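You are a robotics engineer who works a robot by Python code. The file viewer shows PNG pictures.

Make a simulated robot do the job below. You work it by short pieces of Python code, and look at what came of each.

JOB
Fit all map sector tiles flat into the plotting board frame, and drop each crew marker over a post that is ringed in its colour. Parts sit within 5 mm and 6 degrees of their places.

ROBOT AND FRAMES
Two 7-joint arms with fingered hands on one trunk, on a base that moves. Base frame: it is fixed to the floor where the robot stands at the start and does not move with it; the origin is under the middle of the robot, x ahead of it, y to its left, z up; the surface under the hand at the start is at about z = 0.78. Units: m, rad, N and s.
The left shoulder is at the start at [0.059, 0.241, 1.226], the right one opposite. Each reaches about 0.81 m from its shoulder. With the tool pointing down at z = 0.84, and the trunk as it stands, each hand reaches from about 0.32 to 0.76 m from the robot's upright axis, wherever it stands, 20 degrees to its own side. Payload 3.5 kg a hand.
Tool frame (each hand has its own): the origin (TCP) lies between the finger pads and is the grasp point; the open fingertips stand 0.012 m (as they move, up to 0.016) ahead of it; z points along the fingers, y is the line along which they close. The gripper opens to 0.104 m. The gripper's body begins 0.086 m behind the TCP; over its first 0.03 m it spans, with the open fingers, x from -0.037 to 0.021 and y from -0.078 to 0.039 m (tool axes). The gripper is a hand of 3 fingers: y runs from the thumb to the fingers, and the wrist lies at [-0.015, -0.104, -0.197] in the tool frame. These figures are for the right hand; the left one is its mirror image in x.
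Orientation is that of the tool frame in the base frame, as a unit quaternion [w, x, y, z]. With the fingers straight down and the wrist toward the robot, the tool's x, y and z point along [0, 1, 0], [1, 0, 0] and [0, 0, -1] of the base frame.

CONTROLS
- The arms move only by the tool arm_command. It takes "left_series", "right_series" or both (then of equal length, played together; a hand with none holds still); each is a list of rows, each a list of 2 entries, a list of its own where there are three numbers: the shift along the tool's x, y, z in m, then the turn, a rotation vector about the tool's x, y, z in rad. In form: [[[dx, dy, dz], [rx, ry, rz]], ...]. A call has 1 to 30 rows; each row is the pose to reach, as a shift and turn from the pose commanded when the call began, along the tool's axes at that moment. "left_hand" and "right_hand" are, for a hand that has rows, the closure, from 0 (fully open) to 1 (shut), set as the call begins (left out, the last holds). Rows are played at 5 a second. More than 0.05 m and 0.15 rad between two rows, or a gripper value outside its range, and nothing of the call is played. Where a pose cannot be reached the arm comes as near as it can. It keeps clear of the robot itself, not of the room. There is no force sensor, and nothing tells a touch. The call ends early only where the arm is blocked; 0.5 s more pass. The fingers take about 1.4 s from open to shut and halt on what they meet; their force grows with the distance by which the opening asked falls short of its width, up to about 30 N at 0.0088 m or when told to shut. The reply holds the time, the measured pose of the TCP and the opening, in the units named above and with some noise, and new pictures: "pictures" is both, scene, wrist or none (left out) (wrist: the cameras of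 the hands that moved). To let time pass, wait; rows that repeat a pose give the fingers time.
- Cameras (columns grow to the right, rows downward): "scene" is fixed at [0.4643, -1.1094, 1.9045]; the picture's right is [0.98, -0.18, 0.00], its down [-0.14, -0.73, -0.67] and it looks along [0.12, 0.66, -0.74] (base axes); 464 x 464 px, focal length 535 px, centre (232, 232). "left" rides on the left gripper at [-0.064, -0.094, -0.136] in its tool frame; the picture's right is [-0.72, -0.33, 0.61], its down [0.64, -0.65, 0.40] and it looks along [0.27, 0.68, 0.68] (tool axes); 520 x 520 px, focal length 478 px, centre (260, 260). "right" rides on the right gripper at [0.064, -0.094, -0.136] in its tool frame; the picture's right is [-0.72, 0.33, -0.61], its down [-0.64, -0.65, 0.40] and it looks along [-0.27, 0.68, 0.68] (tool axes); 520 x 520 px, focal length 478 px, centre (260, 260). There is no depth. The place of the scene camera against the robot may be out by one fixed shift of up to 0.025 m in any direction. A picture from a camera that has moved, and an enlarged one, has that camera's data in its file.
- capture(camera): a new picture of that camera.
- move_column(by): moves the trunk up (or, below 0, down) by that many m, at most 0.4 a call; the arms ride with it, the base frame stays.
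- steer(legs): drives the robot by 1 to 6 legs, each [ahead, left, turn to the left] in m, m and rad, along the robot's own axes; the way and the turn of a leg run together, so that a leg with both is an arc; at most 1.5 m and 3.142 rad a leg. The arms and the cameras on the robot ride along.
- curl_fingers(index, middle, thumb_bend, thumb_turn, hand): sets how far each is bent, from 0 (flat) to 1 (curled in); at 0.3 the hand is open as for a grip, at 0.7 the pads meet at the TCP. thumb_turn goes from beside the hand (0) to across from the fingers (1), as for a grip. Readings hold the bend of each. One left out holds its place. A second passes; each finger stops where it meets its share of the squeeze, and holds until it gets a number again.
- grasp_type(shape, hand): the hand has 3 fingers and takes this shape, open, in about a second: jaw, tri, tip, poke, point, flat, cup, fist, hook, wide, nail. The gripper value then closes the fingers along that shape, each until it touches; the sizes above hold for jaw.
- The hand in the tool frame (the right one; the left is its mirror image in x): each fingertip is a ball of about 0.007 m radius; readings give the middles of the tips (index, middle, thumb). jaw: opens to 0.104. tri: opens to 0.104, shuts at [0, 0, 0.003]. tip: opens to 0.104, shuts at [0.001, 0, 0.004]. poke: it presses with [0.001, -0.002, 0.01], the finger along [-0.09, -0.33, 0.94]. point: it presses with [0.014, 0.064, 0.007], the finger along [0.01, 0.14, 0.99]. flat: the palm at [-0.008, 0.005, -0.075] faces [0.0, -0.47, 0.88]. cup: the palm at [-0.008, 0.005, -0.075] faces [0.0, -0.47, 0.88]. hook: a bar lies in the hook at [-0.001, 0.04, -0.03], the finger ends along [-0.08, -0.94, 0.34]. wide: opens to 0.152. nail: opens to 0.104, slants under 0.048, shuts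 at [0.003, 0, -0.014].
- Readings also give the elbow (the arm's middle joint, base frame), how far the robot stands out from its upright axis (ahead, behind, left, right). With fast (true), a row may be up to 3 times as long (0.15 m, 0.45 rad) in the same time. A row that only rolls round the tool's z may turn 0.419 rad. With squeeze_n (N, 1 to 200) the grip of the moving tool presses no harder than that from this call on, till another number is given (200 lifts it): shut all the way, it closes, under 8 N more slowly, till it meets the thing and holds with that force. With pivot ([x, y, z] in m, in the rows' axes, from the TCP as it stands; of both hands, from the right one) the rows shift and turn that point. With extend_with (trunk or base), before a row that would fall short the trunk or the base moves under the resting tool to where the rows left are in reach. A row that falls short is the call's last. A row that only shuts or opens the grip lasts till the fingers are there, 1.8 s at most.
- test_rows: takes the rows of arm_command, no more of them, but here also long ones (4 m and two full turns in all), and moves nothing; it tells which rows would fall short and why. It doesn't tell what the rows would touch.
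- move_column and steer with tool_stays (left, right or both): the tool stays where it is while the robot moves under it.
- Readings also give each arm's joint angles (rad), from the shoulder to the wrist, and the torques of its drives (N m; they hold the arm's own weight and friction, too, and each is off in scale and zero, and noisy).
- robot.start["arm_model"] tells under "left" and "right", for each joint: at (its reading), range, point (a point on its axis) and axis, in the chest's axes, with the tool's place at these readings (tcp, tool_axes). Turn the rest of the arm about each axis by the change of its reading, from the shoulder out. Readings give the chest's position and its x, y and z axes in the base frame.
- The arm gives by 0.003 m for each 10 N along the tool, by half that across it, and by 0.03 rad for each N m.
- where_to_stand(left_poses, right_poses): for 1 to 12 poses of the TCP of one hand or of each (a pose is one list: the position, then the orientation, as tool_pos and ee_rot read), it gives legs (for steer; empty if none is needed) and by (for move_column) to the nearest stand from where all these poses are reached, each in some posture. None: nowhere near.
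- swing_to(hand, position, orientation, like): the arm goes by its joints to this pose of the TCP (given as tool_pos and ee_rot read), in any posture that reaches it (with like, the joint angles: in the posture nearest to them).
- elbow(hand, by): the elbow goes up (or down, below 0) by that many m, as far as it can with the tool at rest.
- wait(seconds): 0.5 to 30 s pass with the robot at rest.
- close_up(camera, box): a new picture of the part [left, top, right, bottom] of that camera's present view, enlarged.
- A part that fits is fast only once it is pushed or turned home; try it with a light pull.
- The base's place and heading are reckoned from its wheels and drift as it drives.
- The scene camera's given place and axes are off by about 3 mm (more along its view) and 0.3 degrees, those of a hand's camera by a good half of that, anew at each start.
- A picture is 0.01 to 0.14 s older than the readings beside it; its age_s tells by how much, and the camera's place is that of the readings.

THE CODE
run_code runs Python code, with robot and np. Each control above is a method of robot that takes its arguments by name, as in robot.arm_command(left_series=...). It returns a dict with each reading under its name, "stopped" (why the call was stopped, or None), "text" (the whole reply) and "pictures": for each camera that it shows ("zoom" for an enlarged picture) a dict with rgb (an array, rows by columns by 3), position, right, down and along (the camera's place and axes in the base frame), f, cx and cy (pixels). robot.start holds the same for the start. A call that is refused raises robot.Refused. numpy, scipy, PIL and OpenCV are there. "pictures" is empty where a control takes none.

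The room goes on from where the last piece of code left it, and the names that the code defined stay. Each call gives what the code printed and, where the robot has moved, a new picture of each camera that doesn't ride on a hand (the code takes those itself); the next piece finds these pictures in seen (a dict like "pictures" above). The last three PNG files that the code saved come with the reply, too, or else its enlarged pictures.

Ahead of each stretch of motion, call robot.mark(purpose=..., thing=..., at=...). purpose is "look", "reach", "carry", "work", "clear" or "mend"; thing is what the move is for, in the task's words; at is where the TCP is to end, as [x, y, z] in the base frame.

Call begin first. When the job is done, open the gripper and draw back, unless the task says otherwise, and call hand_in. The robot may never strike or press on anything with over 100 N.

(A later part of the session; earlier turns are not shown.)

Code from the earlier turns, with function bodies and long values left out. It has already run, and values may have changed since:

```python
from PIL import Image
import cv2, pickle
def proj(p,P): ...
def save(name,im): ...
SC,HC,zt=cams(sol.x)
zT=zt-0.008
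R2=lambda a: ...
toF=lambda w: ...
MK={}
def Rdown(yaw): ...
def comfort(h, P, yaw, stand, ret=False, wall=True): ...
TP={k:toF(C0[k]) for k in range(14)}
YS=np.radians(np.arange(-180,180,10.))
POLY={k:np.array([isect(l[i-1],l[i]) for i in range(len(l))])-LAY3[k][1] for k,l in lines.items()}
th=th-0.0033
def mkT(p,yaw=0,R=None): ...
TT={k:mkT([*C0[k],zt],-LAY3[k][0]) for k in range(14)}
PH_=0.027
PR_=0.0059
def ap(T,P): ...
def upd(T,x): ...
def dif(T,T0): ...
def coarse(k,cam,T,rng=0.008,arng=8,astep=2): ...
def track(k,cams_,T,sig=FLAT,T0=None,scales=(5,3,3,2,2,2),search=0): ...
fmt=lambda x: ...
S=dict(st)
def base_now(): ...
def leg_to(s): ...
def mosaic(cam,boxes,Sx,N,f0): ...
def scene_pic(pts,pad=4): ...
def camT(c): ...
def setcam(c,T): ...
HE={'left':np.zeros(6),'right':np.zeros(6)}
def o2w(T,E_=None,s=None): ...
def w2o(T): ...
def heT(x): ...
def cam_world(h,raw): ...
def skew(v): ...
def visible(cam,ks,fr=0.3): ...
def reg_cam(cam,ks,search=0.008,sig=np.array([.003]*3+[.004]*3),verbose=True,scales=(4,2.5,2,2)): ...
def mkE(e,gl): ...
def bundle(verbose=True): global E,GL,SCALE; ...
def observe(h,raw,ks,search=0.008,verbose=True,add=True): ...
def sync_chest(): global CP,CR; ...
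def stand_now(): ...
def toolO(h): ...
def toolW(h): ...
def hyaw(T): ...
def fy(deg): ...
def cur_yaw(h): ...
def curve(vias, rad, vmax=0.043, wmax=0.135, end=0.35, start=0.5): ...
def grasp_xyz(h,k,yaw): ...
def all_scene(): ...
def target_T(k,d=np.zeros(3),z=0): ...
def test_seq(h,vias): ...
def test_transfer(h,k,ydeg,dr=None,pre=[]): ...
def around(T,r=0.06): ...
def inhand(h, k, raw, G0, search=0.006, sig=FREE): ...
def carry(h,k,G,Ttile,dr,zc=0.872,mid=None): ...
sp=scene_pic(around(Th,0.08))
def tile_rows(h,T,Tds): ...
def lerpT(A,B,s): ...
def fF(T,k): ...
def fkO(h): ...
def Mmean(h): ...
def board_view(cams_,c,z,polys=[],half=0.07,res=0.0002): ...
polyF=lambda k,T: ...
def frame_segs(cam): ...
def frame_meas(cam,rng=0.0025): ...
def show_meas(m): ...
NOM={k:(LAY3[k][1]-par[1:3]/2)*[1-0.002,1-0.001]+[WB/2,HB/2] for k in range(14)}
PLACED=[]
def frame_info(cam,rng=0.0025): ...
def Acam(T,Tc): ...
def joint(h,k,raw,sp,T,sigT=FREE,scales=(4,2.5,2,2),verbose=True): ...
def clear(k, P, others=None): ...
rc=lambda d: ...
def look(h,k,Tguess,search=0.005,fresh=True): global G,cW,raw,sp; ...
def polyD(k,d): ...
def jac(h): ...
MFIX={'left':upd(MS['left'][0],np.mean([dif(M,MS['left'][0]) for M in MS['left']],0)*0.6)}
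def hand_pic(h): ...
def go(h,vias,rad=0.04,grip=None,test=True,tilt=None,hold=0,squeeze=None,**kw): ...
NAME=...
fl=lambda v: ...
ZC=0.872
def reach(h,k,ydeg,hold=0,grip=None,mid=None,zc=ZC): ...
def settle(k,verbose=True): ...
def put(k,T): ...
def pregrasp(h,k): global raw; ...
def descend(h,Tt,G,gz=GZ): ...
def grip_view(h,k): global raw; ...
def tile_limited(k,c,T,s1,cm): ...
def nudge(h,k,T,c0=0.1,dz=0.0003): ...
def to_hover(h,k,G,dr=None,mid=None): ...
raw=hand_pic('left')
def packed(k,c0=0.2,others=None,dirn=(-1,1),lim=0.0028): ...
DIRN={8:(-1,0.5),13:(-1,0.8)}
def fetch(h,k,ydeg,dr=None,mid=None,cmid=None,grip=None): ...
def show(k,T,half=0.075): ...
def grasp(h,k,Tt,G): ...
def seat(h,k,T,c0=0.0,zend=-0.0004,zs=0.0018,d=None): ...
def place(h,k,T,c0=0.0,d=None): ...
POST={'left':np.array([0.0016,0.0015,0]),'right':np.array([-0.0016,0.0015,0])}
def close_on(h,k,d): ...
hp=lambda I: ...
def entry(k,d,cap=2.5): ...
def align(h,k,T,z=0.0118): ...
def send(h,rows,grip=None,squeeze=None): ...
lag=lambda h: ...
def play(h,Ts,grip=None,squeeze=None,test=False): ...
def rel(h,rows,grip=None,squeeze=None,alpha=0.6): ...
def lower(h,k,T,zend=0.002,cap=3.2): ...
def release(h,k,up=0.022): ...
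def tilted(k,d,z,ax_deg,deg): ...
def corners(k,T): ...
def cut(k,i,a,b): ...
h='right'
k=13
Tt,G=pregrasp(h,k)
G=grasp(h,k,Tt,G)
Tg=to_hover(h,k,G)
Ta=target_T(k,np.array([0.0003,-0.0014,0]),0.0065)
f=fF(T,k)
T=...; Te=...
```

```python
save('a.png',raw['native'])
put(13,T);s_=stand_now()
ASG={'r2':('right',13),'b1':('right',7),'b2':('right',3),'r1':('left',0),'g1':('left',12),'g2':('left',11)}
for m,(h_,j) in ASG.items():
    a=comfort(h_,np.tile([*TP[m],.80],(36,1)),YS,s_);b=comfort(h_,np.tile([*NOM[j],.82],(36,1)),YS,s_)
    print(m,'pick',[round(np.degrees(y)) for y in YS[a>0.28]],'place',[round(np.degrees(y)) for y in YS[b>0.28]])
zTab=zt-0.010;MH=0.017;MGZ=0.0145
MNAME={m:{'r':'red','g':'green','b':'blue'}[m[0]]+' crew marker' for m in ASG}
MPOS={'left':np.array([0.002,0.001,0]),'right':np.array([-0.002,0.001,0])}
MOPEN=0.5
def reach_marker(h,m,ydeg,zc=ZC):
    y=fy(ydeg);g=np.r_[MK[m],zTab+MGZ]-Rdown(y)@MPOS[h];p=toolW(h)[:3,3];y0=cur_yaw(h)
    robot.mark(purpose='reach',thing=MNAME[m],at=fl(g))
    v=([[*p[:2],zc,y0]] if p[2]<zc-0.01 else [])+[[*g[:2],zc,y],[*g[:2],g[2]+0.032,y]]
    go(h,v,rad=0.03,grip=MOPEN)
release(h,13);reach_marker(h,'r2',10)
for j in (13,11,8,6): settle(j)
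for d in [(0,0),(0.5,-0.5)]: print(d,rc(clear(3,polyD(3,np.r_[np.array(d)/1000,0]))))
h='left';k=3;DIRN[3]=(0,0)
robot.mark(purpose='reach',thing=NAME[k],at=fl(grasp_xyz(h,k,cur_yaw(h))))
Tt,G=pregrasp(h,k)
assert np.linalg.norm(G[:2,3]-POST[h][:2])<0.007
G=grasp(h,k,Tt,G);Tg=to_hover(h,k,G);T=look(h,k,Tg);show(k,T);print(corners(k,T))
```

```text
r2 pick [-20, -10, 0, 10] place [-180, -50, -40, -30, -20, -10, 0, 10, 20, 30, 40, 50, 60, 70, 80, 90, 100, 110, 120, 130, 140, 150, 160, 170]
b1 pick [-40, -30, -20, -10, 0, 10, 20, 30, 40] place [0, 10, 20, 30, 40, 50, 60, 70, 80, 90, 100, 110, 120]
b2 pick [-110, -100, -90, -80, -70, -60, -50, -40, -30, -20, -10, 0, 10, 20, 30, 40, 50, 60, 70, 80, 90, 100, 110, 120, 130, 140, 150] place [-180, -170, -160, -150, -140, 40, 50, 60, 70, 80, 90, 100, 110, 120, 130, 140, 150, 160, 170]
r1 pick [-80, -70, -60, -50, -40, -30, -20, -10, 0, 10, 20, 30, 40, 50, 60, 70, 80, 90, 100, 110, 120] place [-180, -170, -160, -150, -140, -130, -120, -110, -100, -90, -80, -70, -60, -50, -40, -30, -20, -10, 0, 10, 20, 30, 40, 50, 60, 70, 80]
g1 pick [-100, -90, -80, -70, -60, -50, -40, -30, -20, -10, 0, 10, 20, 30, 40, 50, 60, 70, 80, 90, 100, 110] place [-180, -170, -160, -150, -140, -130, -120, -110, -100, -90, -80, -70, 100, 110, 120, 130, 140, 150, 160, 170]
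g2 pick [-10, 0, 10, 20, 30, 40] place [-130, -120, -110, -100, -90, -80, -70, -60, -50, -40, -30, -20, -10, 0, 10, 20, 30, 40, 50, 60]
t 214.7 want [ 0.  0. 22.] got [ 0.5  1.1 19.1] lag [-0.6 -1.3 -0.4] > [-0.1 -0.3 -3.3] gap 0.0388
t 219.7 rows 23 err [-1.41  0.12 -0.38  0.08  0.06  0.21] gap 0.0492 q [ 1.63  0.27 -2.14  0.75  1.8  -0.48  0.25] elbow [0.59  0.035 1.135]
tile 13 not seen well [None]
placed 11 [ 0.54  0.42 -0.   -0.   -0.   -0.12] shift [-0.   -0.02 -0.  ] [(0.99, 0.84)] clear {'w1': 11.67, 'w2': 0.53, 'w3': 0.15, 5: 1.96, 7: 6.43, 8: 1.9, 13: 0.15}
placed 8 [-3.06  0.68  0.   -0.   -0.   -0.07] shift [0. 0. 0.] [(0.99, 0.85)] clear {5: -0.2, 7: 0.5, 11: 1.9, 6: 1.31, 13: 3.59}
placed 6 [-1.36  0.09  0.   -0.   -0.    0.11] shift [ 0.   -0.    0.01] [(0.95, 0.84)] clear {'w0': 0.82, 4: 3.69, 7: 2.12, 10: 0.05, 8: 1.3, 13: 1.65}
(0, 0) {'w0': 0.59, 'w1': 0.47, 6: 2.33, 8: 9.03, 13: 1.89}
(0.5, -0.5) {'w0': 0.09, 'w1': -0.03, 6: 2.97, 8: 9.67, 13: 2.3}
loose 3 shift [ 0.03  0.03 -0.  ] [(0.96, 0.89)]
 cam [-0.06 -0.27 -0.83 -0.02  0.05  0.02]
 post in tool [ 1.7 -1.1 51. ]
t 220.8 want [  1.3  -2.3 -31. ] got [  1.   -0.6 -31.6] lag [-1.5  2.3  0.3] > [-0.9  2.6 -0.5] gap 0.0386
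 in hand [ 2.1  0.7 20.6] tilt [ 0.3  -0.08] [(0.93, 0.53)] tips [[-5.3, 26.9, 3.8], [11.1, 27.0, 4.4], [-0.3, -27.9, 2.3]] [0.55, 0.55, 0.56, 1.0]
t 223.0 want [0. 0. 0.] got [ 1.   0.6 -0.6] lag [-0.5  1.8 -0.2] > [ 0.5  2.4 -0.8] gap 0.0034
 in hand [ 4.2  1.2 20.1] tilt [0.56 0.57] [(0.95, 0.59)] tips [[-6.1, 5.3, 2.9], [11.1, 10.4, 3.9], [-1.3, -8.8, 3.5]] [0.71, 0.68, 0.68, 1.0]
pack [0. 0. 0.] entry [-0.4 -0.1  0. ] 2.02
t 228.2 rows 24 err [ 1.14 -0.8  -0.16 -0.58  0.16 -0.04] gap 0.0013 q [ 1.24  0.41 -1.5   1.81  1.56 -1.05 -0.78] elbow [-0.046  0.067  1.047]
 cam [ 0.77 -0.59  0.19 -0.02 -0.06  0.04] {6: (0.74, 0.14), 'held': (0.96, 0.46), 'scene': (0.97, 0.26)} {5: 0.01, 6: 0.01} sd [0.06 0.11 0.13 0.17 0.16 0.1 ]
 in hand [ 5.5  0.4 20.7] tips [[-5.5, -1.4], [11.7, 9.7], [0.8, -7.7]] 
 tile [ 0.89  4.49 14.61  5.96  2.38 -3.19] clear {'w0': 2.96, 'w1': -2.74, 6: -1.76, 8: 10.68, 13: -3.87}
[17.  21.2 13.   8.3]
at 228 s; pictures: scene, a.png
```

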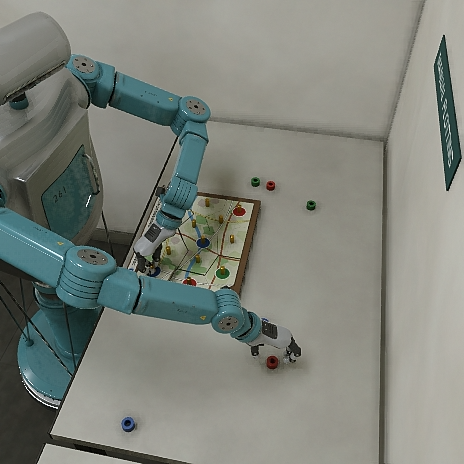

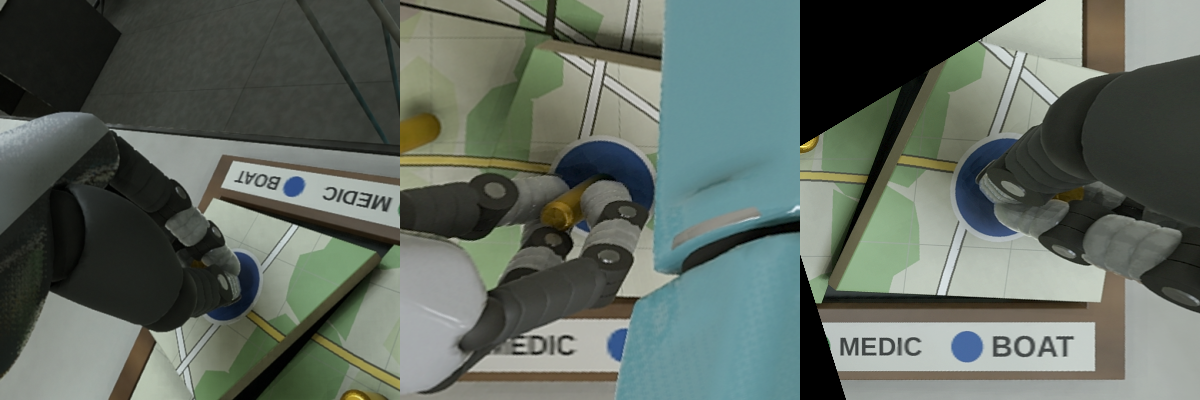

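```python
e=np.array([0.0,-0.0002,0]);Ta=target_T(k,e,0.0145);Td=target_T(k,e,0.0118)
rel(h,tile_rows(h,T,[lerpT(T,Ta,0.6),Ta,Td]),alpha=0.4);T=look(h,k,Td);show(k,T);print(corners(k,T))
Tq,sd,q=track(13,[cW],TT[13],search=0);print('13 by hand camera',fF(Tq,13),q)
```

```text
t 229.2 want [-1.5 -2.8 -2.5] got [-1.4 -1.3 -3. ] lag [ 0.8  1.9 -0. ] > [ 0.6  2.6 -0.5] gap 0.0018
 cam [ 0.08  0.18  0.16  0.    0.01 -0.04] {6: (0.86, 0.15), 13: (0.77, 0.17), 'held': (0.95, 0.44), 'scene': (0.95, 0.26)} {5: 0.01, 6: -0.0} sd [0.06 0.09 0.12 0.19 0.15 0.1 ]
 in hand [ 5.5  0.4 20.6] tips [[-5.2, -1.7], [12.0, 8.5], [0.1, -7.1]] 
 tile [ 0.27 -0.12 12.1   0.17 -0.67  2.13] clear {'w0': -1.57, 'w1': -1.3, 6: 1.3, 8: 7.63, 13: 0.59}
[12.7 12.  11.3 12.5]
13 by hand camera [-0.57  1.04 -0.   -0.    0.   -0.05] [(0.78, 0.17)]
at 229 s; pictures: scene, a.png
```

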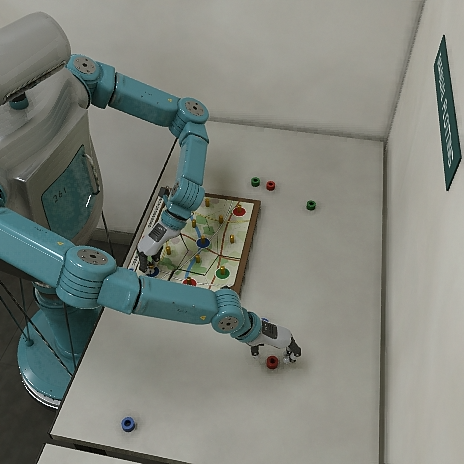

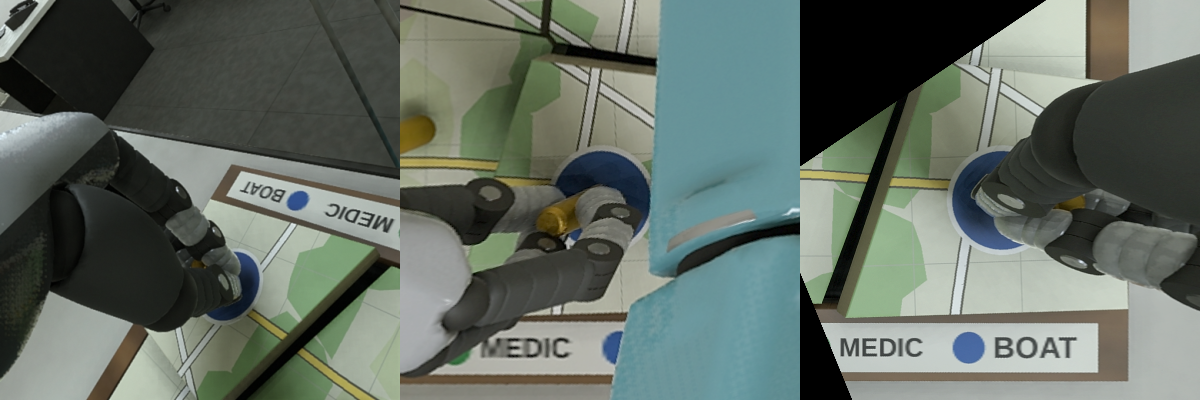

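```python
e=np.array([-0.0001,-0.0003,0]);Ta=target_T(k,e,0.0115);Te=target_T(k,e,0.0002)
rel(h,tile_rows(h,T,[Ta,lerpT(Ta,Te,0.12),lerpT(Ta,Te,0.45),lerpT(Ta,Te,0.8),Te]),alpha=0.2);T=look(h,k,Te);show(k,T);print(corners(k,T))
```

```text
t 230.5 want [ -0.2   0.  -11.8] got [ -0.7   1.1 -11.7] lag [1.2 2.5 0. ] > [0.6 3.1 0.1] gap 0.0018
 cam [ 0.34  0.22  0.77 -0.04 -0.02 -0.01] {6: (0.86, 0.18), 13: (0.98, 0.18), 'held': (0.95, 0.43), 'scene': (0.94, 0.11)} {5: 0.01, 6: -0.01} sd [0.07 0.1  0.13 0.23 0.18 0.11]
 in hand [ 5.5  0.4 20.6] tips [[-5.2, -1.7], [12.0, 8.5], [0.1, -7.1]] 
 tile [-0.73  0.91  1.49  0.04  0.09  0.07] clear {'w0': 1.56, 'w1': 1.19, 6: 1.4, 8: 7.97, 13: 1.06}
[1.5 1.6 1.6 1.4]
at 231 s; pictures: scene, a.png
```

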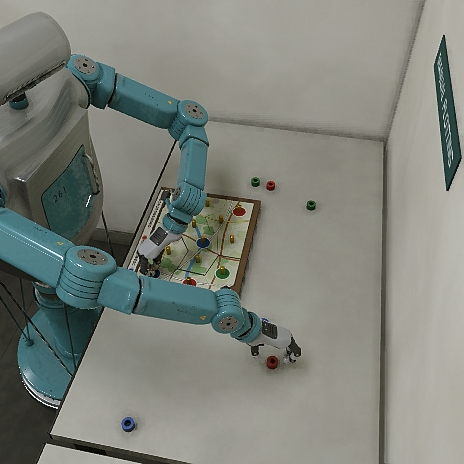

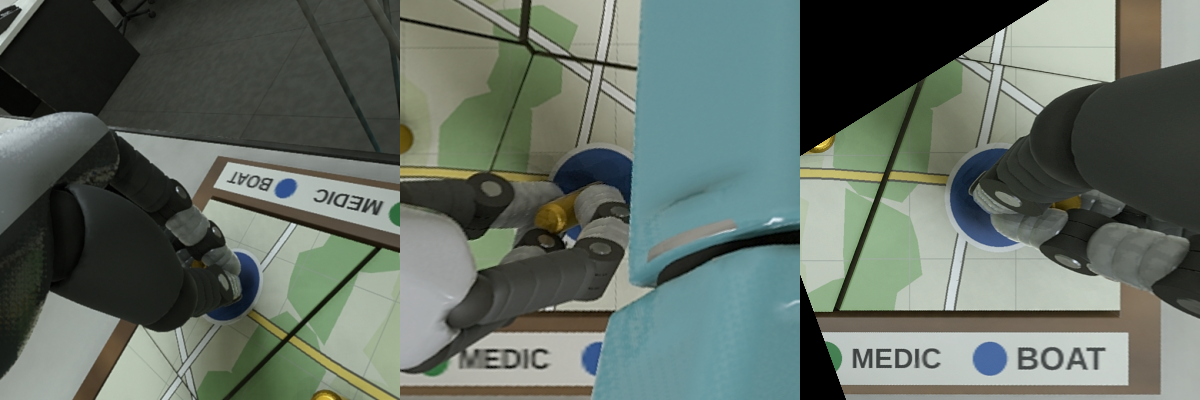

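```python
save('a.png',raw['native'])
rel(h,[[0,0,-0.0016,0,0,0]],alpha=0)
put(3,T);release(h,3);reach_marker(h,'g1',-85)
for j in PLACED: settle(j)
```

```text
t 231.0 want [ 0.   0.  -1.6] got [-0.2  1.6 -1.5] lag [0.6 2.8 0.6] > [0.4 4.4 0.6] gap 0.0018
t 233.3 want [ 0.  0. 22.] got [-0.5  0.7 22.7] lag [0.4 4.4 0.6] > [-0.2  5.1  1.4] gap 0.0385
t 236.6 rows 14 err [ 0.47 -2.43  3.94 -0.03 -0.12 -0.14] gap 0.0513 q [ 1.18  1.05 -1.21  1.08  2.06 -1.27 -1.56] elbow [-0.211 -0.019  1.094]
placed 0 [-0.32  0.53  0.    0.   -0.   -0.04] shift [0.04 0.11 0.01] [(0.99, 0.84)] clear {'w3': 0.27, 'w4': 0.07, 9: -0.17, 1: -0.28, 5: 0.53}
placed 9 [-0.83  1.71 -0.   -0.   -0.   -0.12] shift [-0.07  0.32 -0.29] [(0.98, 0.84)] clear {'w4': -0.29, 0: -0.01, 2: -0.26, 1: 1.18, 4: 0.13, 12: 2.77}
placed 2 [-0.06  2.88  0.    0.   -0.    0.05] shift [-0.03  0.24 -0.17] [(0.99, 0.79)] clear {'w0': 3.66, 'w4': 0.45, 9: -0.06, 12: 0.12}
placed 1 [-0.94  1.77  0.   -0.    0.    0.09] shift [ 0.01  0.33 -0.25] [(0.98, 0.82)] clear {0: -0.24, 9: 1.01, 5: 0.48, 4: 0.4, 7: 0.02}
placed 5 [-1.75  0.86 -0.    0.   -0.   -0.06] shift [ 0.81  0.93 -0.43] [(0.98, 0.84)] clear {'w3': -0.06, 0: -0.39, 1: -0.11, 7: 1.27, 11: 3.33, 8: 0.29}
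placed 4 [-1.74  1.96 -0.   -0.   -0.    0.03] shift [-0.25  0.16 -0.03] [(0.98, 0.79)] clear {9: 0.13, 1: 0.62, 7: -0.42, 12: 2.39, 10: 4.24, 6: 3.47}
placed 7 [-2.48  0.54  0.   -0.    0.   -0.16] shift [-0. -0.  0.] [(0.99, 0.81)] clear {1: 0.03, 5: 1.27, 4: -0.42, 10: 3.09, 11: 6.43, 6: 2.12, 8: 0.5}
placed 12 [-0.45 -0.22 -0.   -0.   -0.    0.39] shift [-0. -0. -0.] [(0.99, 0.85)] clear {'w0': 0.42, 9: 2.78, 2: 0.12, 4: 2.39, 10: 1.52}
placed 10 [ 0.15 -0.49 -0.   -0.   -0.    0.01] shift [ 0. -0.  0.] [(0.99, 0.85)] clear {'w0': 0.18, 4: 4.24, 7: 3.09, 12: 1.52, 6: 0.05}
placed 11 [ 0.52  0.41 -0.   -0.   -0.   -0.12] shift [-0.    0.01 -0.  ] [(0.99, 0.85)] clear {'w1': 11.69, 'w2': 0.54, 'w3': 0.16, 5: 3.31, 7: 6.41, 8: 1.89, 13: 0.16}
placed 6 [-1.36  0.08  0.   -0.   -0.    0.11] shift [-0.01  0.01 -0.  ] [(0.95, 0.84)] clear {'w0': 0.81, 4: 3.47, 7: 2.12, 10: 0.05, 8: 1.31, 13: 1.66, 3: 1.41}
placed 8 [-3.05  0.68  0.   -0.   -0.   -0.07] shift [-0.01 -0.01  0.  ] [(0.98, 0.85)] clear {5: 0.29, 7: 0.51, 11: 1.89, 6: 1.31, 13: 3.58, 3: 7.96}
placed 13 [-0.65  1.06  0.   -0.   -0.   -0.15] shift [0.18 0.14 0.06] [(0.99, 0.44)] clear {'w1': 0.97, 'w2': 0.82, 11: -0.04, 6: 1.57, 8: 3.43, 3: 1.19}
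placed 3 [-0.21  1.32  0.   -0.    0.    0.16] shift [ 0.18 -0.64  0.09] [(0.98, 0.54)] clear {'w0': 1.9, 'w1': 0.6, 6: 1.76, 8: 8.25, 13: 0.64}
at 237 s; pictures: scene, a.png
```

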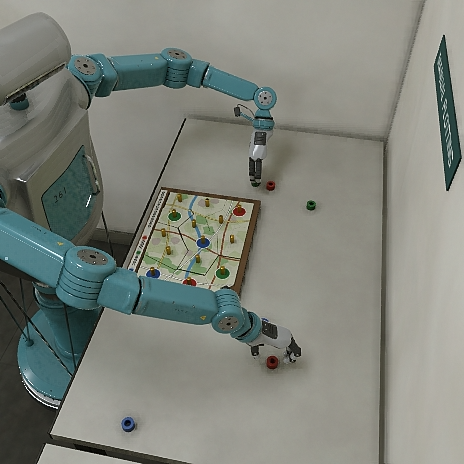

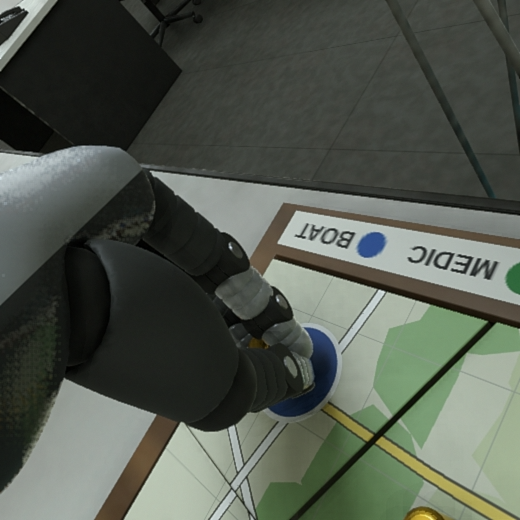

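```python
MR,MB=0.01335,0.00655
def colourness(I,c):
    I=I.astype(np.float32);i={'r':0,'g':1,'b':2}[c];o=[j for j in range(3) if j!=i]
    return (I[...,i]-np.maximum(I[...,o[0]],I[...,o[1]]))/(I[...,i]+12)
def mk_contour(cam,T,R=None,Hh=None):
    R=R or MR;Hh=Hh or MH;c=ap(np.linalg.inv(T),cam['position']);a0=np.arctan2(c[1],c[0]);a=np.linspace(0,2*np.pi,72,endpoint=False)
    cir=lambda r,z,a:np.stack([r*np.cos(a),r*np.sin(a),z+0*a],1);rad=lambda a:cir(1,0,a);e=0.0006
    ab=a0+np.linspace(-1.4,1.4,36);b=np.arccos(R/np.hypot(c[0],c[1]));zs=np.linspace(-Hh+0.002,-0.002,12)
    P=[cir(R,0,a),cir(MB,-0.001,a[::2]),cir(R,-Hh,ab)];N=[rad(a),-rad(a[::2]),rad(ab)]
    for s in(-1,1): aa=np.full(12,a0+s*b);P.append(cir(R,0,aa)+np.outer(zs,[0,0,1]));N.append(rad(aa))
    P=np.vstack(P);N=np.vstack(N);u=proj(cam,ap(T,P));n=proj(cam,ap(T,P+e*N))-u
    return ap(T,P),n/np.linalg.norm(n,axis=1)[:,None]
def mk_score(cam,c,T,D,w,R=None,Hh=None):
    P,n=mk_contour(cam,T,R,Hh);px=cam['f']/((T[:3,3]-cam['position'])@cam['along']);u=proj(cam,P[None]+D[:,None])-.5
    if 'sm' not in cam: cam['sm']=cv2.GaussianBlur(cam['rgb'],(0,0),0.7)
    g=lambda d:cv2.remap(cam['sm'],*(u+d*px*n).astype(np.float32).transpose(2,0,1),cv2.INTER_LINEAR).astype(np.float32)
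    A,B=g(-w),g(w);gate=np.clip((colourness(g(-w-0.0003),c)-0.15)/0.12,0,1)
    d=np.linalg.norm(A-B,axis=-1)/(A.max(-1)+30)
    return (gate*d/(d+0.35)).mean(1)
def mk_fit(cams_,c,T,rng=0.006,zr=0.0,R=None,Hh=None):
    T=T.copy()
    for r,n,w in ((rng,9,0.0009),(rng/7,4,0.0005),(0.0004,4,0.0003)):
        g=np.linspace(-r,r,2*n+1);gz=g[abs(g)<=zr+1e-9] if zr else [0.]
        D=np.stack(np.meshgrid(g,g,gz),-1).reshape(-1,3);sc=[mk_score(cam,c,T,D,w,R,Hh) for cam in cams_];i=np.argmax(sum(sc));T[:3,3]+=D[i]
    return T,[round(float(s[i]),2) for s in sc]
def mk_draw(cam,T,post=None,size=360,half=0.035):
    P,n=mk_contour(cam,T);px=cam['f']/((T[:3,3]-cam['position'])@cam['along']);c=proj(cam,T[:3,3]-[0,0,0.015]);s=size/(2*half*px)
    M=np.array([[s,0,size/2-s*(c[0]-.5)],[0,s,size/2-s*(c[1]-.5)]]);im=cv2.warpAffine(cam['rgb'],M,(size,size),flags=cv2.INTER_CUBIC);im=(255*(im/255.)**0.75).astype(np.uint8)
    for u in (proj(cam,P)-c)*s+size/2: cv2.circle(im,tuple(np.round(u).astype(int)),0,(255,255,0),-1)
    if post is not None:
        a=np.linspace(0,2*np.pi,30)
        for z in (0,PH_):
            for u in (proj(cam,post+np.stack([PR_*np.cos(a),PR_*np.sin(a),z+0*a],1))-c)*s+size/2: cv2.circle(im,tuple(np.round(u).astype(int)),0,(0,255,255),-1)
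    return im
for Hh in (0.016,0.017,0.018,0.019,0.020):
    print(Hh,[[sum(mk_fit([SC],m[0],mkT([*MK[m],zT+0.0165]),0.003,R=R,Hh=Hh)[1][0] for m in MK).__round__(2)] for R in (0.013,0.0133,0.0136)])
```

```text
0.016 [[2.54], [2.68], [2.42]]
0.017 [[2.53], [2.45], [2.11]]
0.018 [[2.17], [2.17], [1.86]]
0.019 [[1.98], [1.94], [1.89]]
0.02 [[1.89], [2.06], [1.92]]
at 237 s; pictures: none, as the robot has not moved
```

```python
for Hh in (0.015,0.0155,0.016,0.0165): print(Hh,round(sum(mk_fit([SC],m[0],mkT([*MK[m],zT+0.0165]),0.003,R=0.0132,Hh=Hh)[1][0] for m in MK),2))
MR,MH,MGZ=0.0132,0.016,0.014
MT={}
for m in MK:
    MT[m],sc=mk_fit([SC],m[0],mkT([*MK[m],zTab+MH]),0.005);MK[m]=MT[m][:2,3].copy();print(m,np.round(toF(MK[m]),4),sc)
def reg_hand(h,raw):
    # hand camera against the frame and the placed tiles
    c0=cam_world(h,raw);Tc0=camT(c0);Tc=Tc0.copy();sig=np.r_[[.0012]*3,[.003]*3];ks=visible(c0,PLACED,0.15);q={}
    d=[T_[:3,3]-TT[j][:3,3] for j in ks for T_,sc in [coarse(j,c0,TT[j],0.005,arng=0)] if sc>0.25]
    if d: Tc[:3,3]-=np.median(d,0)
    for it,s1 in enumerate((4,2.5,2)):
        c=setcam(raw,Tc);Hh,b,qf=frame_info(c,0.004 if it==0 else 0.0015);q={}
        for j in ks:
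            r=tile_limited(j,c,TT[j],s1,[1e-4]*3+[1.5e-3]*3)
            if r: A=Acam(TT[j],Tc);Hh=Hh+A.T@r[0]@A;b=b+A.T@r[1];q[j]=round(float(r[2]),2)
        Tc=upd(Tc,np.linalg.solve(Hh+np.diag(1/sig**2),b-dif(Tc,Tc0)/sig**2))
    print(' cam',fmt(dif(Tc,Tc0)),q,qf);return setcam(raw,Tc)
def mk_table(h,m):
    # marker on the desk, in the tool frame
    global raw,sp
    raw=hand_pic(h);sp=scene_pic(around(MT[m],0.025));c=cam_world(h,raw)
    Ts,s1=mk_fit([sp],m[0],MT[m],0.004);Th_,s2=mk_fit([c],m[0],MT[m],0.006)
    G=np.linalg.inv(toolW(h))@Th_
    print(' marker shift scene',np.round(1000*(Ts-MT[m])[:2,3],1),s1,'hand',np.round(1000*(Th_-MT[m])[:2,3],1),s2,'top in tool',np.round(G[:3,3]*1000,1))
    save('a.png',np.hstack([cv2.resize(raw['native'],(360,360),interpolation=cv2.INTER_AREA),mk_draw(sp,Ts),mk_draw(c,Th_)]));return G,s2[0]
h='left';m='g1';G,sc=mk_table(h,m)
```

```text
0.015 2.48
0.0155 2.63
0.016 2.67
0.0165 2.65
g1 [-0.1052  0.2472] [0.47]
r1 [-0.097   0.2961] [0.46]
g2 [-0.0356  0.4272] [0.48]
b1 [0.4031 0.3534] [0.41]
r2 [0.5013 0.3899] [0.47]
b2 [0.7082 0.1078] [0.37]
 marker shift scene [-0.1  0. ] [0.14] hand [ 0.1 -1.6] [0.44] top in tool [ 1.4 -2.1 34.3]
at 237 s; pictures: a.png
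```

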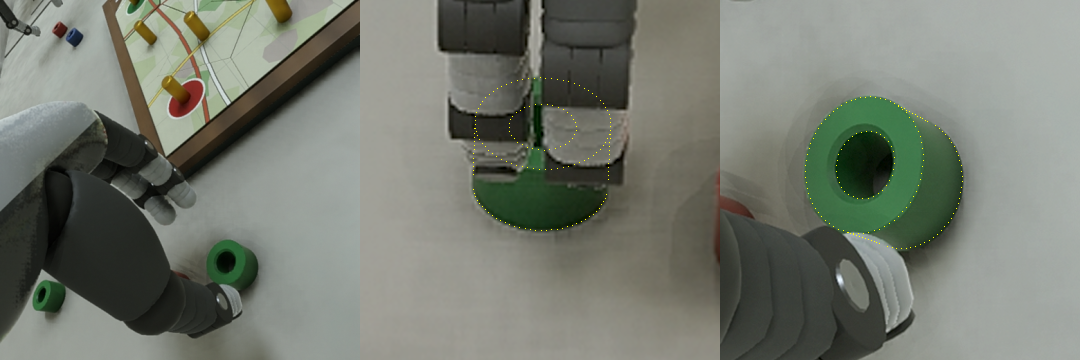

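```python
def mk_inhand(h,m,G0,rng=0.003):
    global raw
    raw=hand_pic(h);c=cam_world(h,raw);Tt=toolW(h);T0=Tt@G0;T0[:3,:3]=np.eye(3)
    T,sc=mk_fit([c],m[0],T0,rng);G=np.linalg.inv(Tt)@T
    tp=np.array(S[h+'_fingertips'])[:,:2];cc=np.linalg.solve(2*(tp[1:]-tp[0]),(tp[1:]**2).sum(1)-tp[0]@tp[0])
    print(' top in tool',np.round(G[:3,3]*1000,1),sc,'tips',np.round(tp*1000,1).tolist(),'their centre',np.round(cc*1000,1),'gap',S[h+'_finger_gap']);return G,c,T
def mk_grasp(h,m,G):
    tgt=MPOS[h]+[0,0,MGZ-MH];d=toolW(h)[:3,:3]@(G[:3,3]-tgt)
    rel(h,[np.r_[d[:2]*0.8,d[2]*0.35,0,0,0],np.r_[d[:2],d[2]*0.8,0,0,0],np.r_[d,0,0,0]],alpha=0.3)
    G=G.copy();G[:3,3]=tgt;G[2,3]=(toolW(h)[2,3]-zTab-MH);G,c,T=mk_inhand(h,m,G,0.005)
    e=G[:3,3]-tgt
    if abs(e[0])>0.004 or abs(e[1])>0.006 or abs(e[2])>0.0035: raise Exception('marker off')
    rel(h,[np.zeros(6)],grip=0.86,squeeze=10);G,c,T=mk_inhand(h,m,G)
    if not 0.014<S[h+'_finger_gap']<0.028: raise Exception('grip?')
    return G
def mk_hover(h,m,G,ydeg,gap=0.005):
    j=ASG[m][1];y=fy(ydeg);y0=cur_yaw(h);top=TT[j][:3,3]+[0,0,PH_+gap+MH];p=top-Rdown(y)@G[:3,3];p0=toolW(h)[:3,3]
    robot.mark(purpose='carry',thing=MNAME[m],at=fl(p-[0,0,PH_+gap-0.004]))
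    go(h,[[*p0[:2],0.872,y0],[*p[:2],0.872,y],[*p,y]],rad=[0.035,0.022])
def mk_look(h,m,G):
    global raw,sp,cW
    j=ASG[m][1];raw=hand_pic(h);cW=reg_hand(h,raw);post=TT[j][:3,3]
    Tt=camT(cW)@np.linalg.inv(heT(HE[h]))@np.linalg.inv(MFIX[h]);T0=Tt@G;sp=scene_pic(around(T0,0.03)+around(TT[j],0.03))
    T1,s1=mk_fit([cW],m[0],T0,0.003);T,s2=mk_fit([cW,sp],m[0],T0,0.003,zr=0.002)
    f=lambda T:np.round(np.r_[(T[:2,3]-post[:2])@R2(th),T[2,3]-MH-post[2]]*1000,1)
    print(' marker bottom from post foot: by grip',f(T0),'hand',f(T1),s1,'both',f(T),s2)
    save('a.png',np.hstack([cv2.resize(raw['native'],(360,360),interpolation=cv2.INTER_AREA),mk_draw(sp,T,post),mk_draw(cW,T,post)]));return T,T1,T0
G=mk_grasp(h,m,G);mk_hover(h,m,G,-80);T,T1,T0=mk_look(h,m,G)
```

```text
t 237.7 want [ -3.   -0.8 -36.3] got [ -3.    0.7 -35.7] lag [1.5 1.6 3.8] > [1.1 2.7 3.2] gap 0.0513
 top in tool [ 1.1  0.8 -1.5] [0.42] tips [[-5.6, 32.1], [10.9, 32.9], [0.0, -33.9]] their centre [ 4.2 -0.3] gap 0.0513
t 238.5 want [0. 0. 0.] got [0.3 0.4 0.5] lag [1.  2.6 3.6] > [1.4 3.  4.1] gap 0.022
 top in tool [ 0.3 -0.4 -1.5] [0.38] tips [[-6.1, 19.2], [10.4, 17.9], [-0.1, -20.4]] their centre [ 0.7 -0. ] gap 0.022
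t 241.1 rows 11 err [-0.13 -3.47  0.94  0.13  0.32 -0.07] gap 0.0217 q [ 1.05  1.29 -1.4   2.36  1.27 -0.74 -0.27] elbow [-0.247 -0.078  1.109]
 cam [ 0.18  0.12 -0.06 -0.01 -0.07  0.05] {2: 0.94, 1: 0.96, 5: 0.96, 12: 0.98, 10: 0.98, 6: 0.92, 13: 0.93, 3: 0.96} {0: -0.16, 7: -0.03}
 marker bottom from post foot: by grip [ 4.1  1.8 33. ] hand [ 4.8  2.7 33. ] [0.33] both [ 3.5  1.8 34.6] [0.35, 0.0]
at 241 s; pictures: scene, a.png
```

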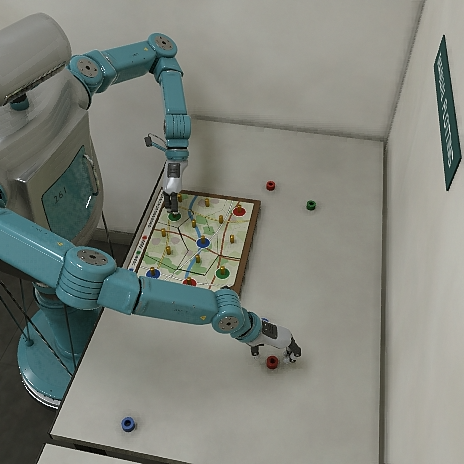

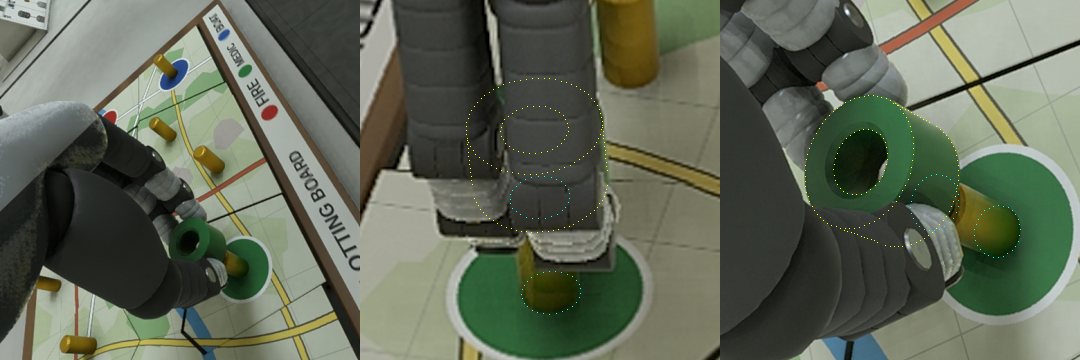

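```python
def mk_move(h,m,T,zs,alpha=0.4):
    post=TT[ASG[m][1]][:3,3];d=post[:2]-T[:2,3];z0=T[2,3]-MH-post[2]
    rel(h,[np.r_[d*(0.8 if i==0 else 1),z-z0,0,0,0] for i,z in enumerate(zs)],alpha=alpha)
mk_move(h,m,lerpT(T0,T1,0.5),[0.0315,0.0285]);T,T1,T0=mk_look(h,m,G)
```

```text
t 241.8 want [-4.4 -2.2 -4.5] got [-4.2 -2.1 -5.4] lag [4.1 1.2 1.4] > [ 2.7  0.8 -0.1] gap 0.0217
 cam [-0.1  -0.47  0.87 -0.02 -0.07  0.01] {2: 0.94, 1: 0.95, 5: 0.96, 12: 0.98, 10: 0.98, 6: 0.92, 13: 0.93, 3: 0.97} {0: -0.12, 7: -0.03}
 marker bottom from post foot: by grip [ 1.  -0.2 28.7] hand [ 1.6  0.7 28.7] [0.31] both [ 0.5 -0.2 30.2] [0.33, 0.01]
at 242 s; pictures: scene, a.png
```

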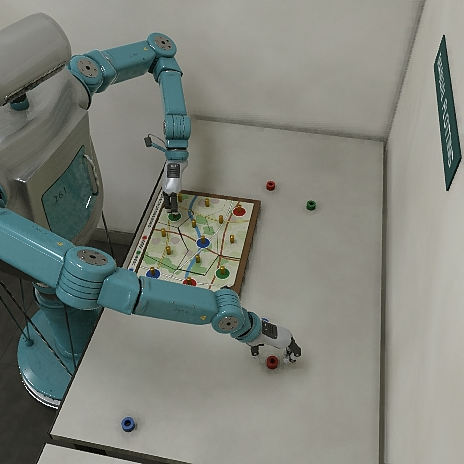

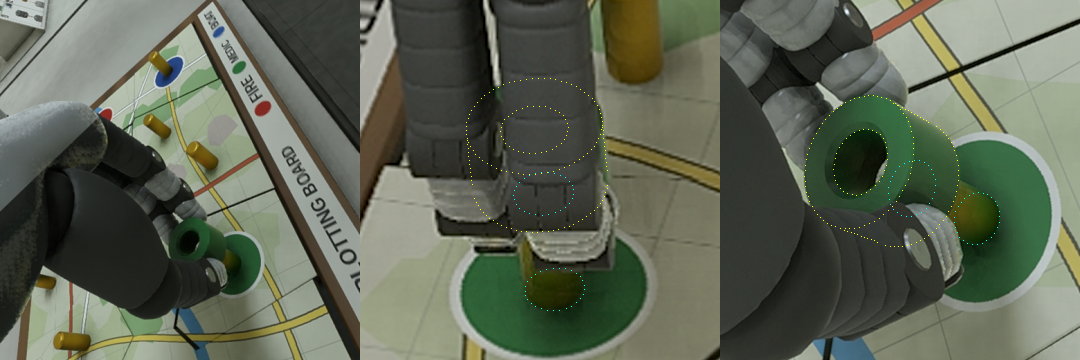

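```python
mk_move(h,m,lerpT(T0,T1,0.3),[0.0275,0.023,0.015,0.006],alpha=0.3);T,T1,T0=mk_look(h,m,G)
```

```text
t 243.0 want [ -1.2  -0.1 -22.7] got [ -2.5   1.5 -22.1] lag [3.1 1.  0.1] > [0.8 2.2 0.7] gap 0.0217
 cam [-0.06  0.21  0.13 -0.   -0.02  0.01] {2: 0.73, 1: 0.95, 5: 0.96, 10: 0.98, 6: 0.92, 13: 0.91, 3: 0.96} {0: -0.04}
 marker bottom from post foot: by grip [-1.3  1.2  6.1] hand [-0.2  2.   6.1] [0.27] both [-1.6  0.8  8. ] [0.31, 0.0]
at 243 s; pictures: scene, a.png
```

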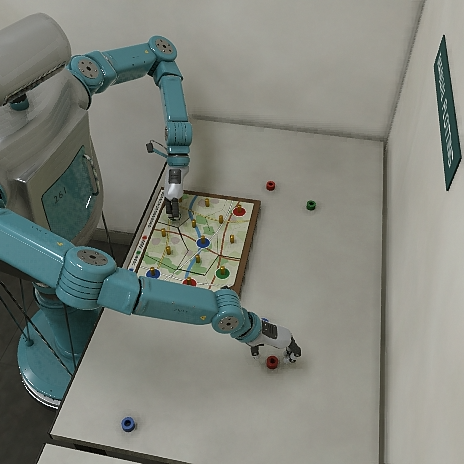

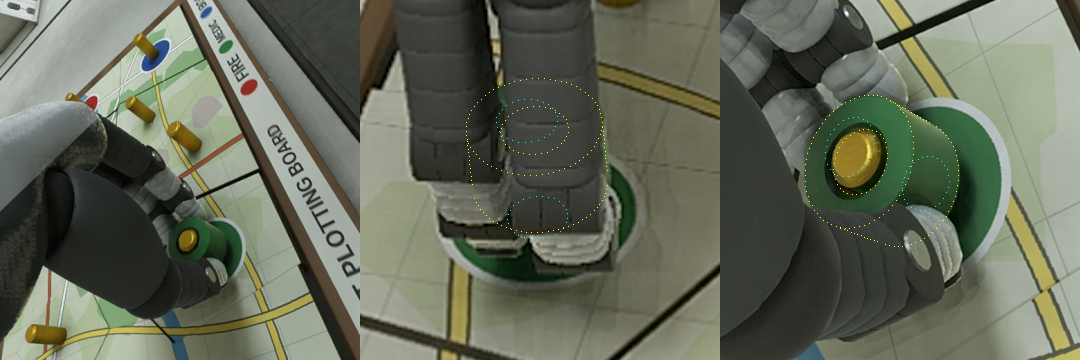

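```python
def mk_release(h,m,up=0.026):
    p=toolW(h)[:3,3];robot.mark(purpose='clear',thing=MNAME[m],at=fl(p+[0,0,up]))
    rel(h,[[0,0,z,0,0,0] for z in (0,up*0.4,up)],grip=MOPEN,alpha=0)
def mk_check(m):
    j=ASG[m][1];settle(j);sp_=scene_pic(around(TT[j],0.03));T0=mkT(TT[j][:3,3]+[0,0,MH]);T,sc=mk_fit([sp_],m[0],T0,0.002)
    print(' ',m,'on',j,np.round(1000*(T-T0)[:2,3]@R2(th),1),sc);return mk_draw(sp_,T,TT[j][:3,3])
def mk_fetch(h,m,ypick,yplace,prev=None,reach_=True):
    if reach_: reach_marker(h,m,ypick)
    else: robot.mark(purpose='reach',thing=MNAME[m],at=fl([*MK[m],zTab+MGZ]))
    im=mk_check(prev) if prev else None
    G,sc=mk_table(h,m)
    if sc<0.25 or np.linalg.norm(G[:2,3]-MPOS[h][:2])>0.008: raise Exception('marker not where expected')
    G=mk_grasp(h,m,G);mk_hover(h,m,G,yplace);T,T1,T0=mk_look(h,m,G)
    if im is not None: save('a.png',np.hstack([np.array(Image.open('a.png')),im]))
    return G,T,T1,T0
save('a.png',raw['native'])
mk_release(h,m);m='r1';G,T,T1,T0=mk_fetch(h,m,-10,-10,prev='g1')
```

```text
t 245.0 want [ 0.  0. 26.] got [-1.4  0.2 26.8] lag [1.7 2.5 1. ] > [0.2 2.7 1.7] gap 0.0517
t 247.9 rows 12 err [ 0.65 -1.    0.65 -0.06 -0.17  0.12] gap 0.0517 q [ 1.1   1.18 -1.26  1.59  1.02 -0.71  0.51] elbow [-0.234 -0.05   1.102]
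placed 12 [-1.56  0.63 -0.   -0.   -0.   -0.01] shift [ 1.21  0.71 -0.4 ] [(0.98, 0.74)] clear {'w0': 1.42, 9: 1.53, 2: -0.66, 4: 2.28, 10: 2.99}
  g1 on 12 [ 0.3 -0.5] [0.34]
 marker shift scene [-0.1  0. ] [0.44] hand [-0.5 -0.7] [0.46] top in tool [ 2.7 -0.7 30.9]
t 248.8 want [ -1.   -1.4 -32.9] got [ -1.7  -1.7 -32.3] lag [1.8 1.3 0.9] > [0.5 0.7 1.2] gap 0.0517
 top in tool [ 1.4 -0.4 -1.5] [0.53] tips [[-5.6, 32.9], [11.0, 33.0], [-0.1, -34.0]] their centre [ 2.9 -0.1] gap 0.0517
t 250.4 want [0. 0. 0.] got [-0.1 -0.9  0. ] lag [0.6 1.6 1.4] > [0.4 0.7 1.5] gap 0.0214
 top in tool [ 2.5 -0.  -1.5] [0.36] tips [[-6.1, 15.5], [10.5, 16.7], [0.0, -18.5]] their centre [ 3.4 -0.3] gap 0.0214
t 252.5 rows 8 err [2.97 1.69 0.25 0.18 0.1  0.12] gap 0.0186 q [ 1.07  1.08 -1.26  2.05  0.63 -1.09  1.05] elbow [-0.218 -0.034  1.08 ]
 cam [ 0.75 -0.1  -0.35 -0.02 -0.08  0.02] {0: 0.97, 1: 0.96, 5: 0.81} {7: -0.03}
 marker bottom from post foot: by grip [-2.1  3.7 31.8] hand [-2.3  3.6 31.8] [0.34] both [-2.   3.  32.7] [0.35, 0.35]
at 253 s; pictures: scene, a.png
```

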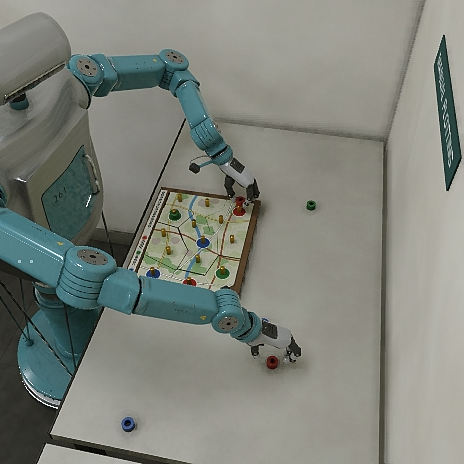

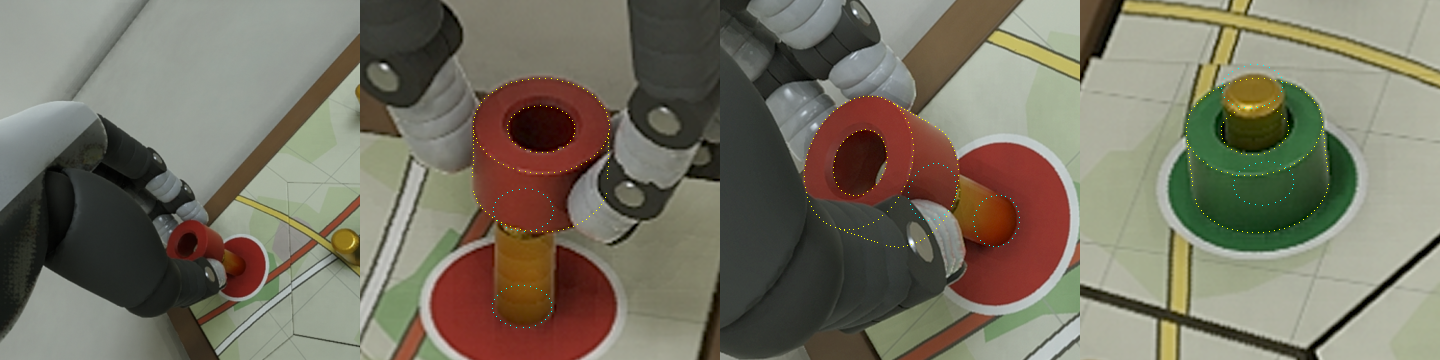

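```python
def mk_put(h,m,G,T,T1,T0):
    post=TT[ASG[m][1]][:3,3];est=lambda:mkT((T[:3,3]+T1[:3,3]+T0[:3,3])/3)
    if np.linalg.norm(est()[:2,3]-post[:2])>0.002:
        mk_move(h,m,est(),[0.0305,0.028]);T,T1,T0=mk_look(h,m,G)
        if np.linalg.norm(est()[:2,3]-post[:2])>0.0028: raise Exception('still off')
    z=est()[2,3]-MH-post[2]
    mk_move(h,m,est(),[max(z-0.002,0.027),0.023,0.015,0.0055],alpha=0.15);return mk_look(h,m,G)
T,T1,T0=mk_put(h,m,G,T,T1,T0)
```

```text
t 253.2 want [ 2.1 -3.4 -4.1] got [ 1.5 -2.7 -4. ] lag [-1.8  2.5  0.4] > [-1.7  2.2  0.4] gap 0.0186
 cam [ 1.    0.16  0.23 -0.02 -0.09  0.03] {0: 0.97, 1: 0.96, 5: 0.77} {7: -0.02}
 marker bottom from post foot: by grip [-0.2  1.8 28.4] hand [-0.3  1.8 28.4] [0.32] both [-0.1  1.  29.3] [0.33, 0.32]
t 254.3 want [  0.2  -1.5 -23.2] got [  0.5  -1.5 -22. ] lag [-0.9  2.8  0.4] > [-0.6  2.3  1.6] gap 0.0187
 cam [ 1.13 -0.07  2.22  0.02 -0.11  0.02] {0: 0.95, 1: 0.94, 5: 0.84} {7: -0.0}
 marker bottom from post foot: by grip [0.5 0.6 8. ] hand [0.1 0.8 8. ] [0.34] both [0.3 0.2 8.5] [0.34, 0.26]
at 254 s; pictures: scene, a.png
```

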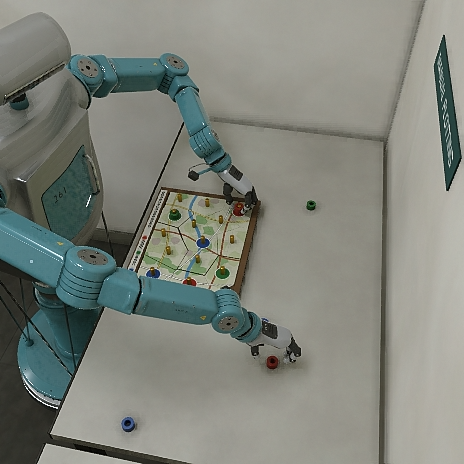

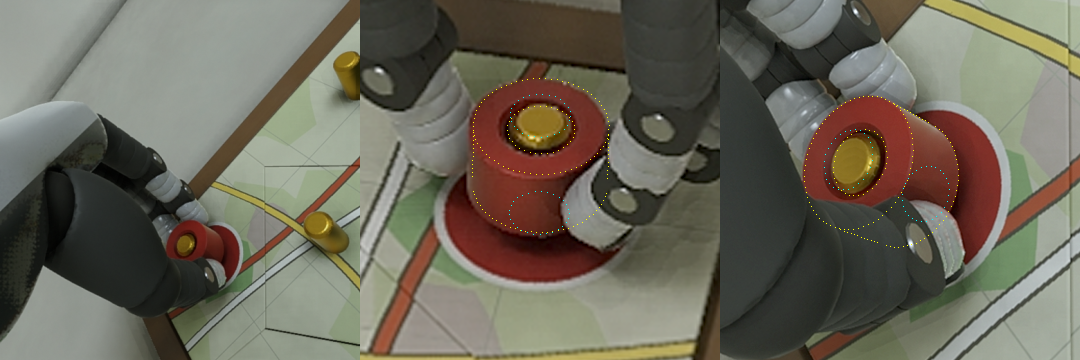

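```python
PH_=0.026
mk_release(h,m);m='g2';G,T,T1,T0=mk_fetch(h,m,5,-10,prev='r1')
```

```text
t 256.6 want [ 0.  0. 26.] got [-2.3 -1.5 27. ] lag [-0.4  2.5  1.1] > [-2.6  1.   2.1] gap 0.0505
t 258.9 rows 9 err [ 1.38 -1.27  1.41 -0.04 -0.17 -0.19] gap 0.0512 q [ 1.28  0.62 -1.2   0.9   0.89 -0.86  0.58] elbow [-0.103  0.054  1.071]
placed 0 [ 0.59  0.1   0.    0.   -0.   -0.01] shift [-0.73 -0.69  0.03] [(0.99, 0.75)] clear {'w3': 0.66, 'w4': 1.0, 9: -0.39, 1: -1.17, 5: -1.29}
  r1 on 0 [-0.2 -0.2] [0.34]
 marker shift scene [0.1 0. ] [0.43] hand [-0.3  0.6] [0.43] top in tool [ 3.6 -1.5 31.2]
t 259.9 want [ -1.4  -2.6 -33.2] got [ -3.7  -0.8 -30.5] lag [1.  2.1 1.2] > [-1.6  3.3  3.6] gap 0.0512
 top in tool [-0.5  0.2  0.7] [0.45] tips [[-5.9, 33.1], [11.1, 32.8], [0.5, -33.7]] their centre [2.  0.2] gap 0.0512
t 261.5 want [0. 0. 0.] got [0.  0.1 0.1] lag [-1.6  3.1  3.3] > [-1.6  3.2  3.4] gap 0.0208
 top in tool [-0.3  1.4  0.7] [0.34] tips [[-4.9, 16.6], [11.0, 13.7], [0.1, -19.4]] their centre [ 0.1 -1.1] gap 0.0208
t 264.6 rows 13 err [ 3.62 -3.13  0.85 -0.27 -0.02  0.12] gap 0.0201 q [ 1.2   0.36 -1.39  1.76  0.48 -1.44  1.29] elbow [-0.031  0.067  1.035]
 cam [ 0.29 -0.37  0.29  0.06 -0.03 -0.03] {5: 0.8, 11: 0.99, 13: 0.99} {6: -0.08, 7: 0.03}
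 marker bottom from post foot: by grip [ 2.   5.2 31.7] hand [ 2.2  4.7 31.7] [0.33] both [ 2.7  3.  33.8] [0.39, 0.32]
at 265 s; pictures: scene, a.png
```

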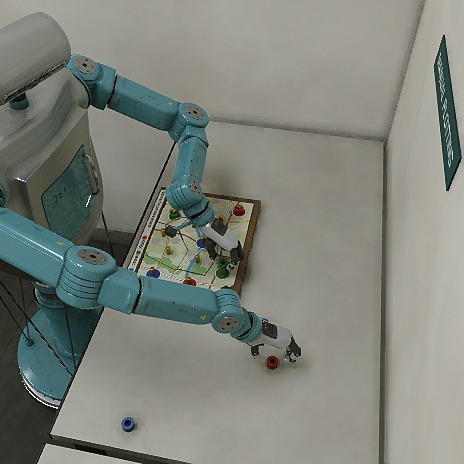

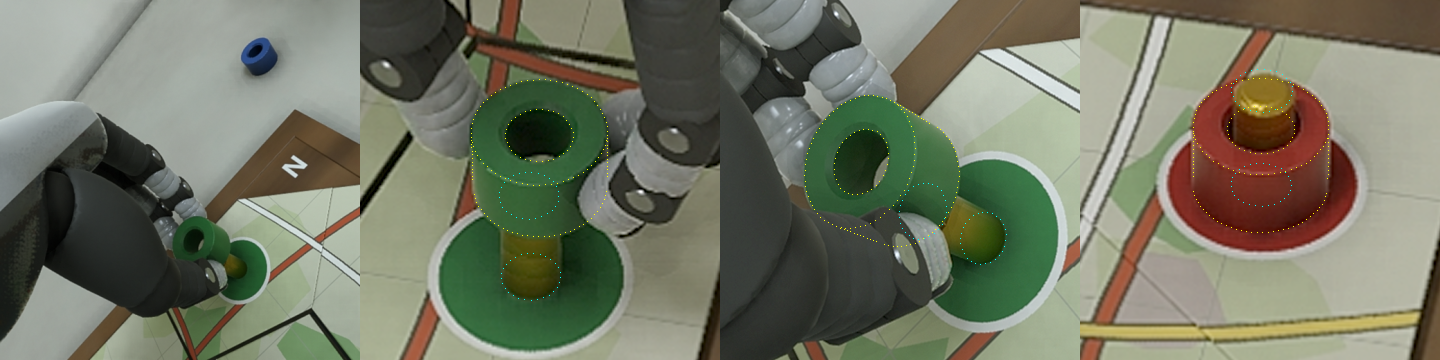

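```python
def mk_est(T,T1,T0,m):
    sc=float(mk_score(sp,m[0],T,np.zeros((1,3)),0.0003)[0]);return T if sc>0.2 else mkT((T[:3,3]+T1[:3,3]+T0[:3,3])/3)
def mk_put(h,m,G,T,T1,T0):
    post=TT[ASG[m][1]][:3,3];Te=mk_est(T,T1,T0,m)
    if np.linalg.norm(Te[:2,3]-post[:2])>0.002:
        mk_move(h,m,Te,[0.0305,0.028],alpha=0.2);T,T1,T0=mk_look(h,m,G);Te=mk_est(T,T1,T0,m)
        if np.linalg.norm(Te[:2,3]-post[:2])>0.0028: raise Exception('still off')
    z=Te[2,3]-MH-post[2]
    mk_move(h,m,Te,[max(z-0.002,0.0265),0.0225,0.015,0.005],alpha=0.15);return mk_look(h,m,G)
T,T1,T0=mk_put(h,m,G,T,T1,T0)
```

```text
t 265.6 want [-2.7 -3.  -5.8] got [-2.6 -1.2 -4.4] lag [2.  4.5 0.8] > [1.7 5.4 2. ] gap 0.0201
 cam [-0.41  0.44  0.48  0.11  0.16 -0.03] {5: 0.91, 11: 0.99, 8: 0.88, 13: 0.99} {6: -0.08, 7: 0.04}
 marker bottom from post foot: by grip [-0.9  2.7 26.7] hand [-0.9  2.3 26.7] [0.31] both [-0.1  0.5 28.9] [0.37, 0.32]
t 266.9 want [  0.1  -0.5 -23.9] got [ -1.   -1.1 -23.2] lag [1.9 5.4 1.6] > [0.6 4.  2.1] gap 0.0201
 cam [ 0.44  0.22  0.35  0.13  0.09 -0.02] {5: 0.93, 11: 0.94, 8: 0.84, 13: 0.98} {6: 0.05, 7: -0.0}
 marker bottom from post foot: by grip [-1.7  2.1  3.4] hand [-1.2  1.7  3.4] [0.27] both [-0.6 -0.2  5.8] [0.33, 0.29]
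at 267 s; pictures: scene, a.png
```

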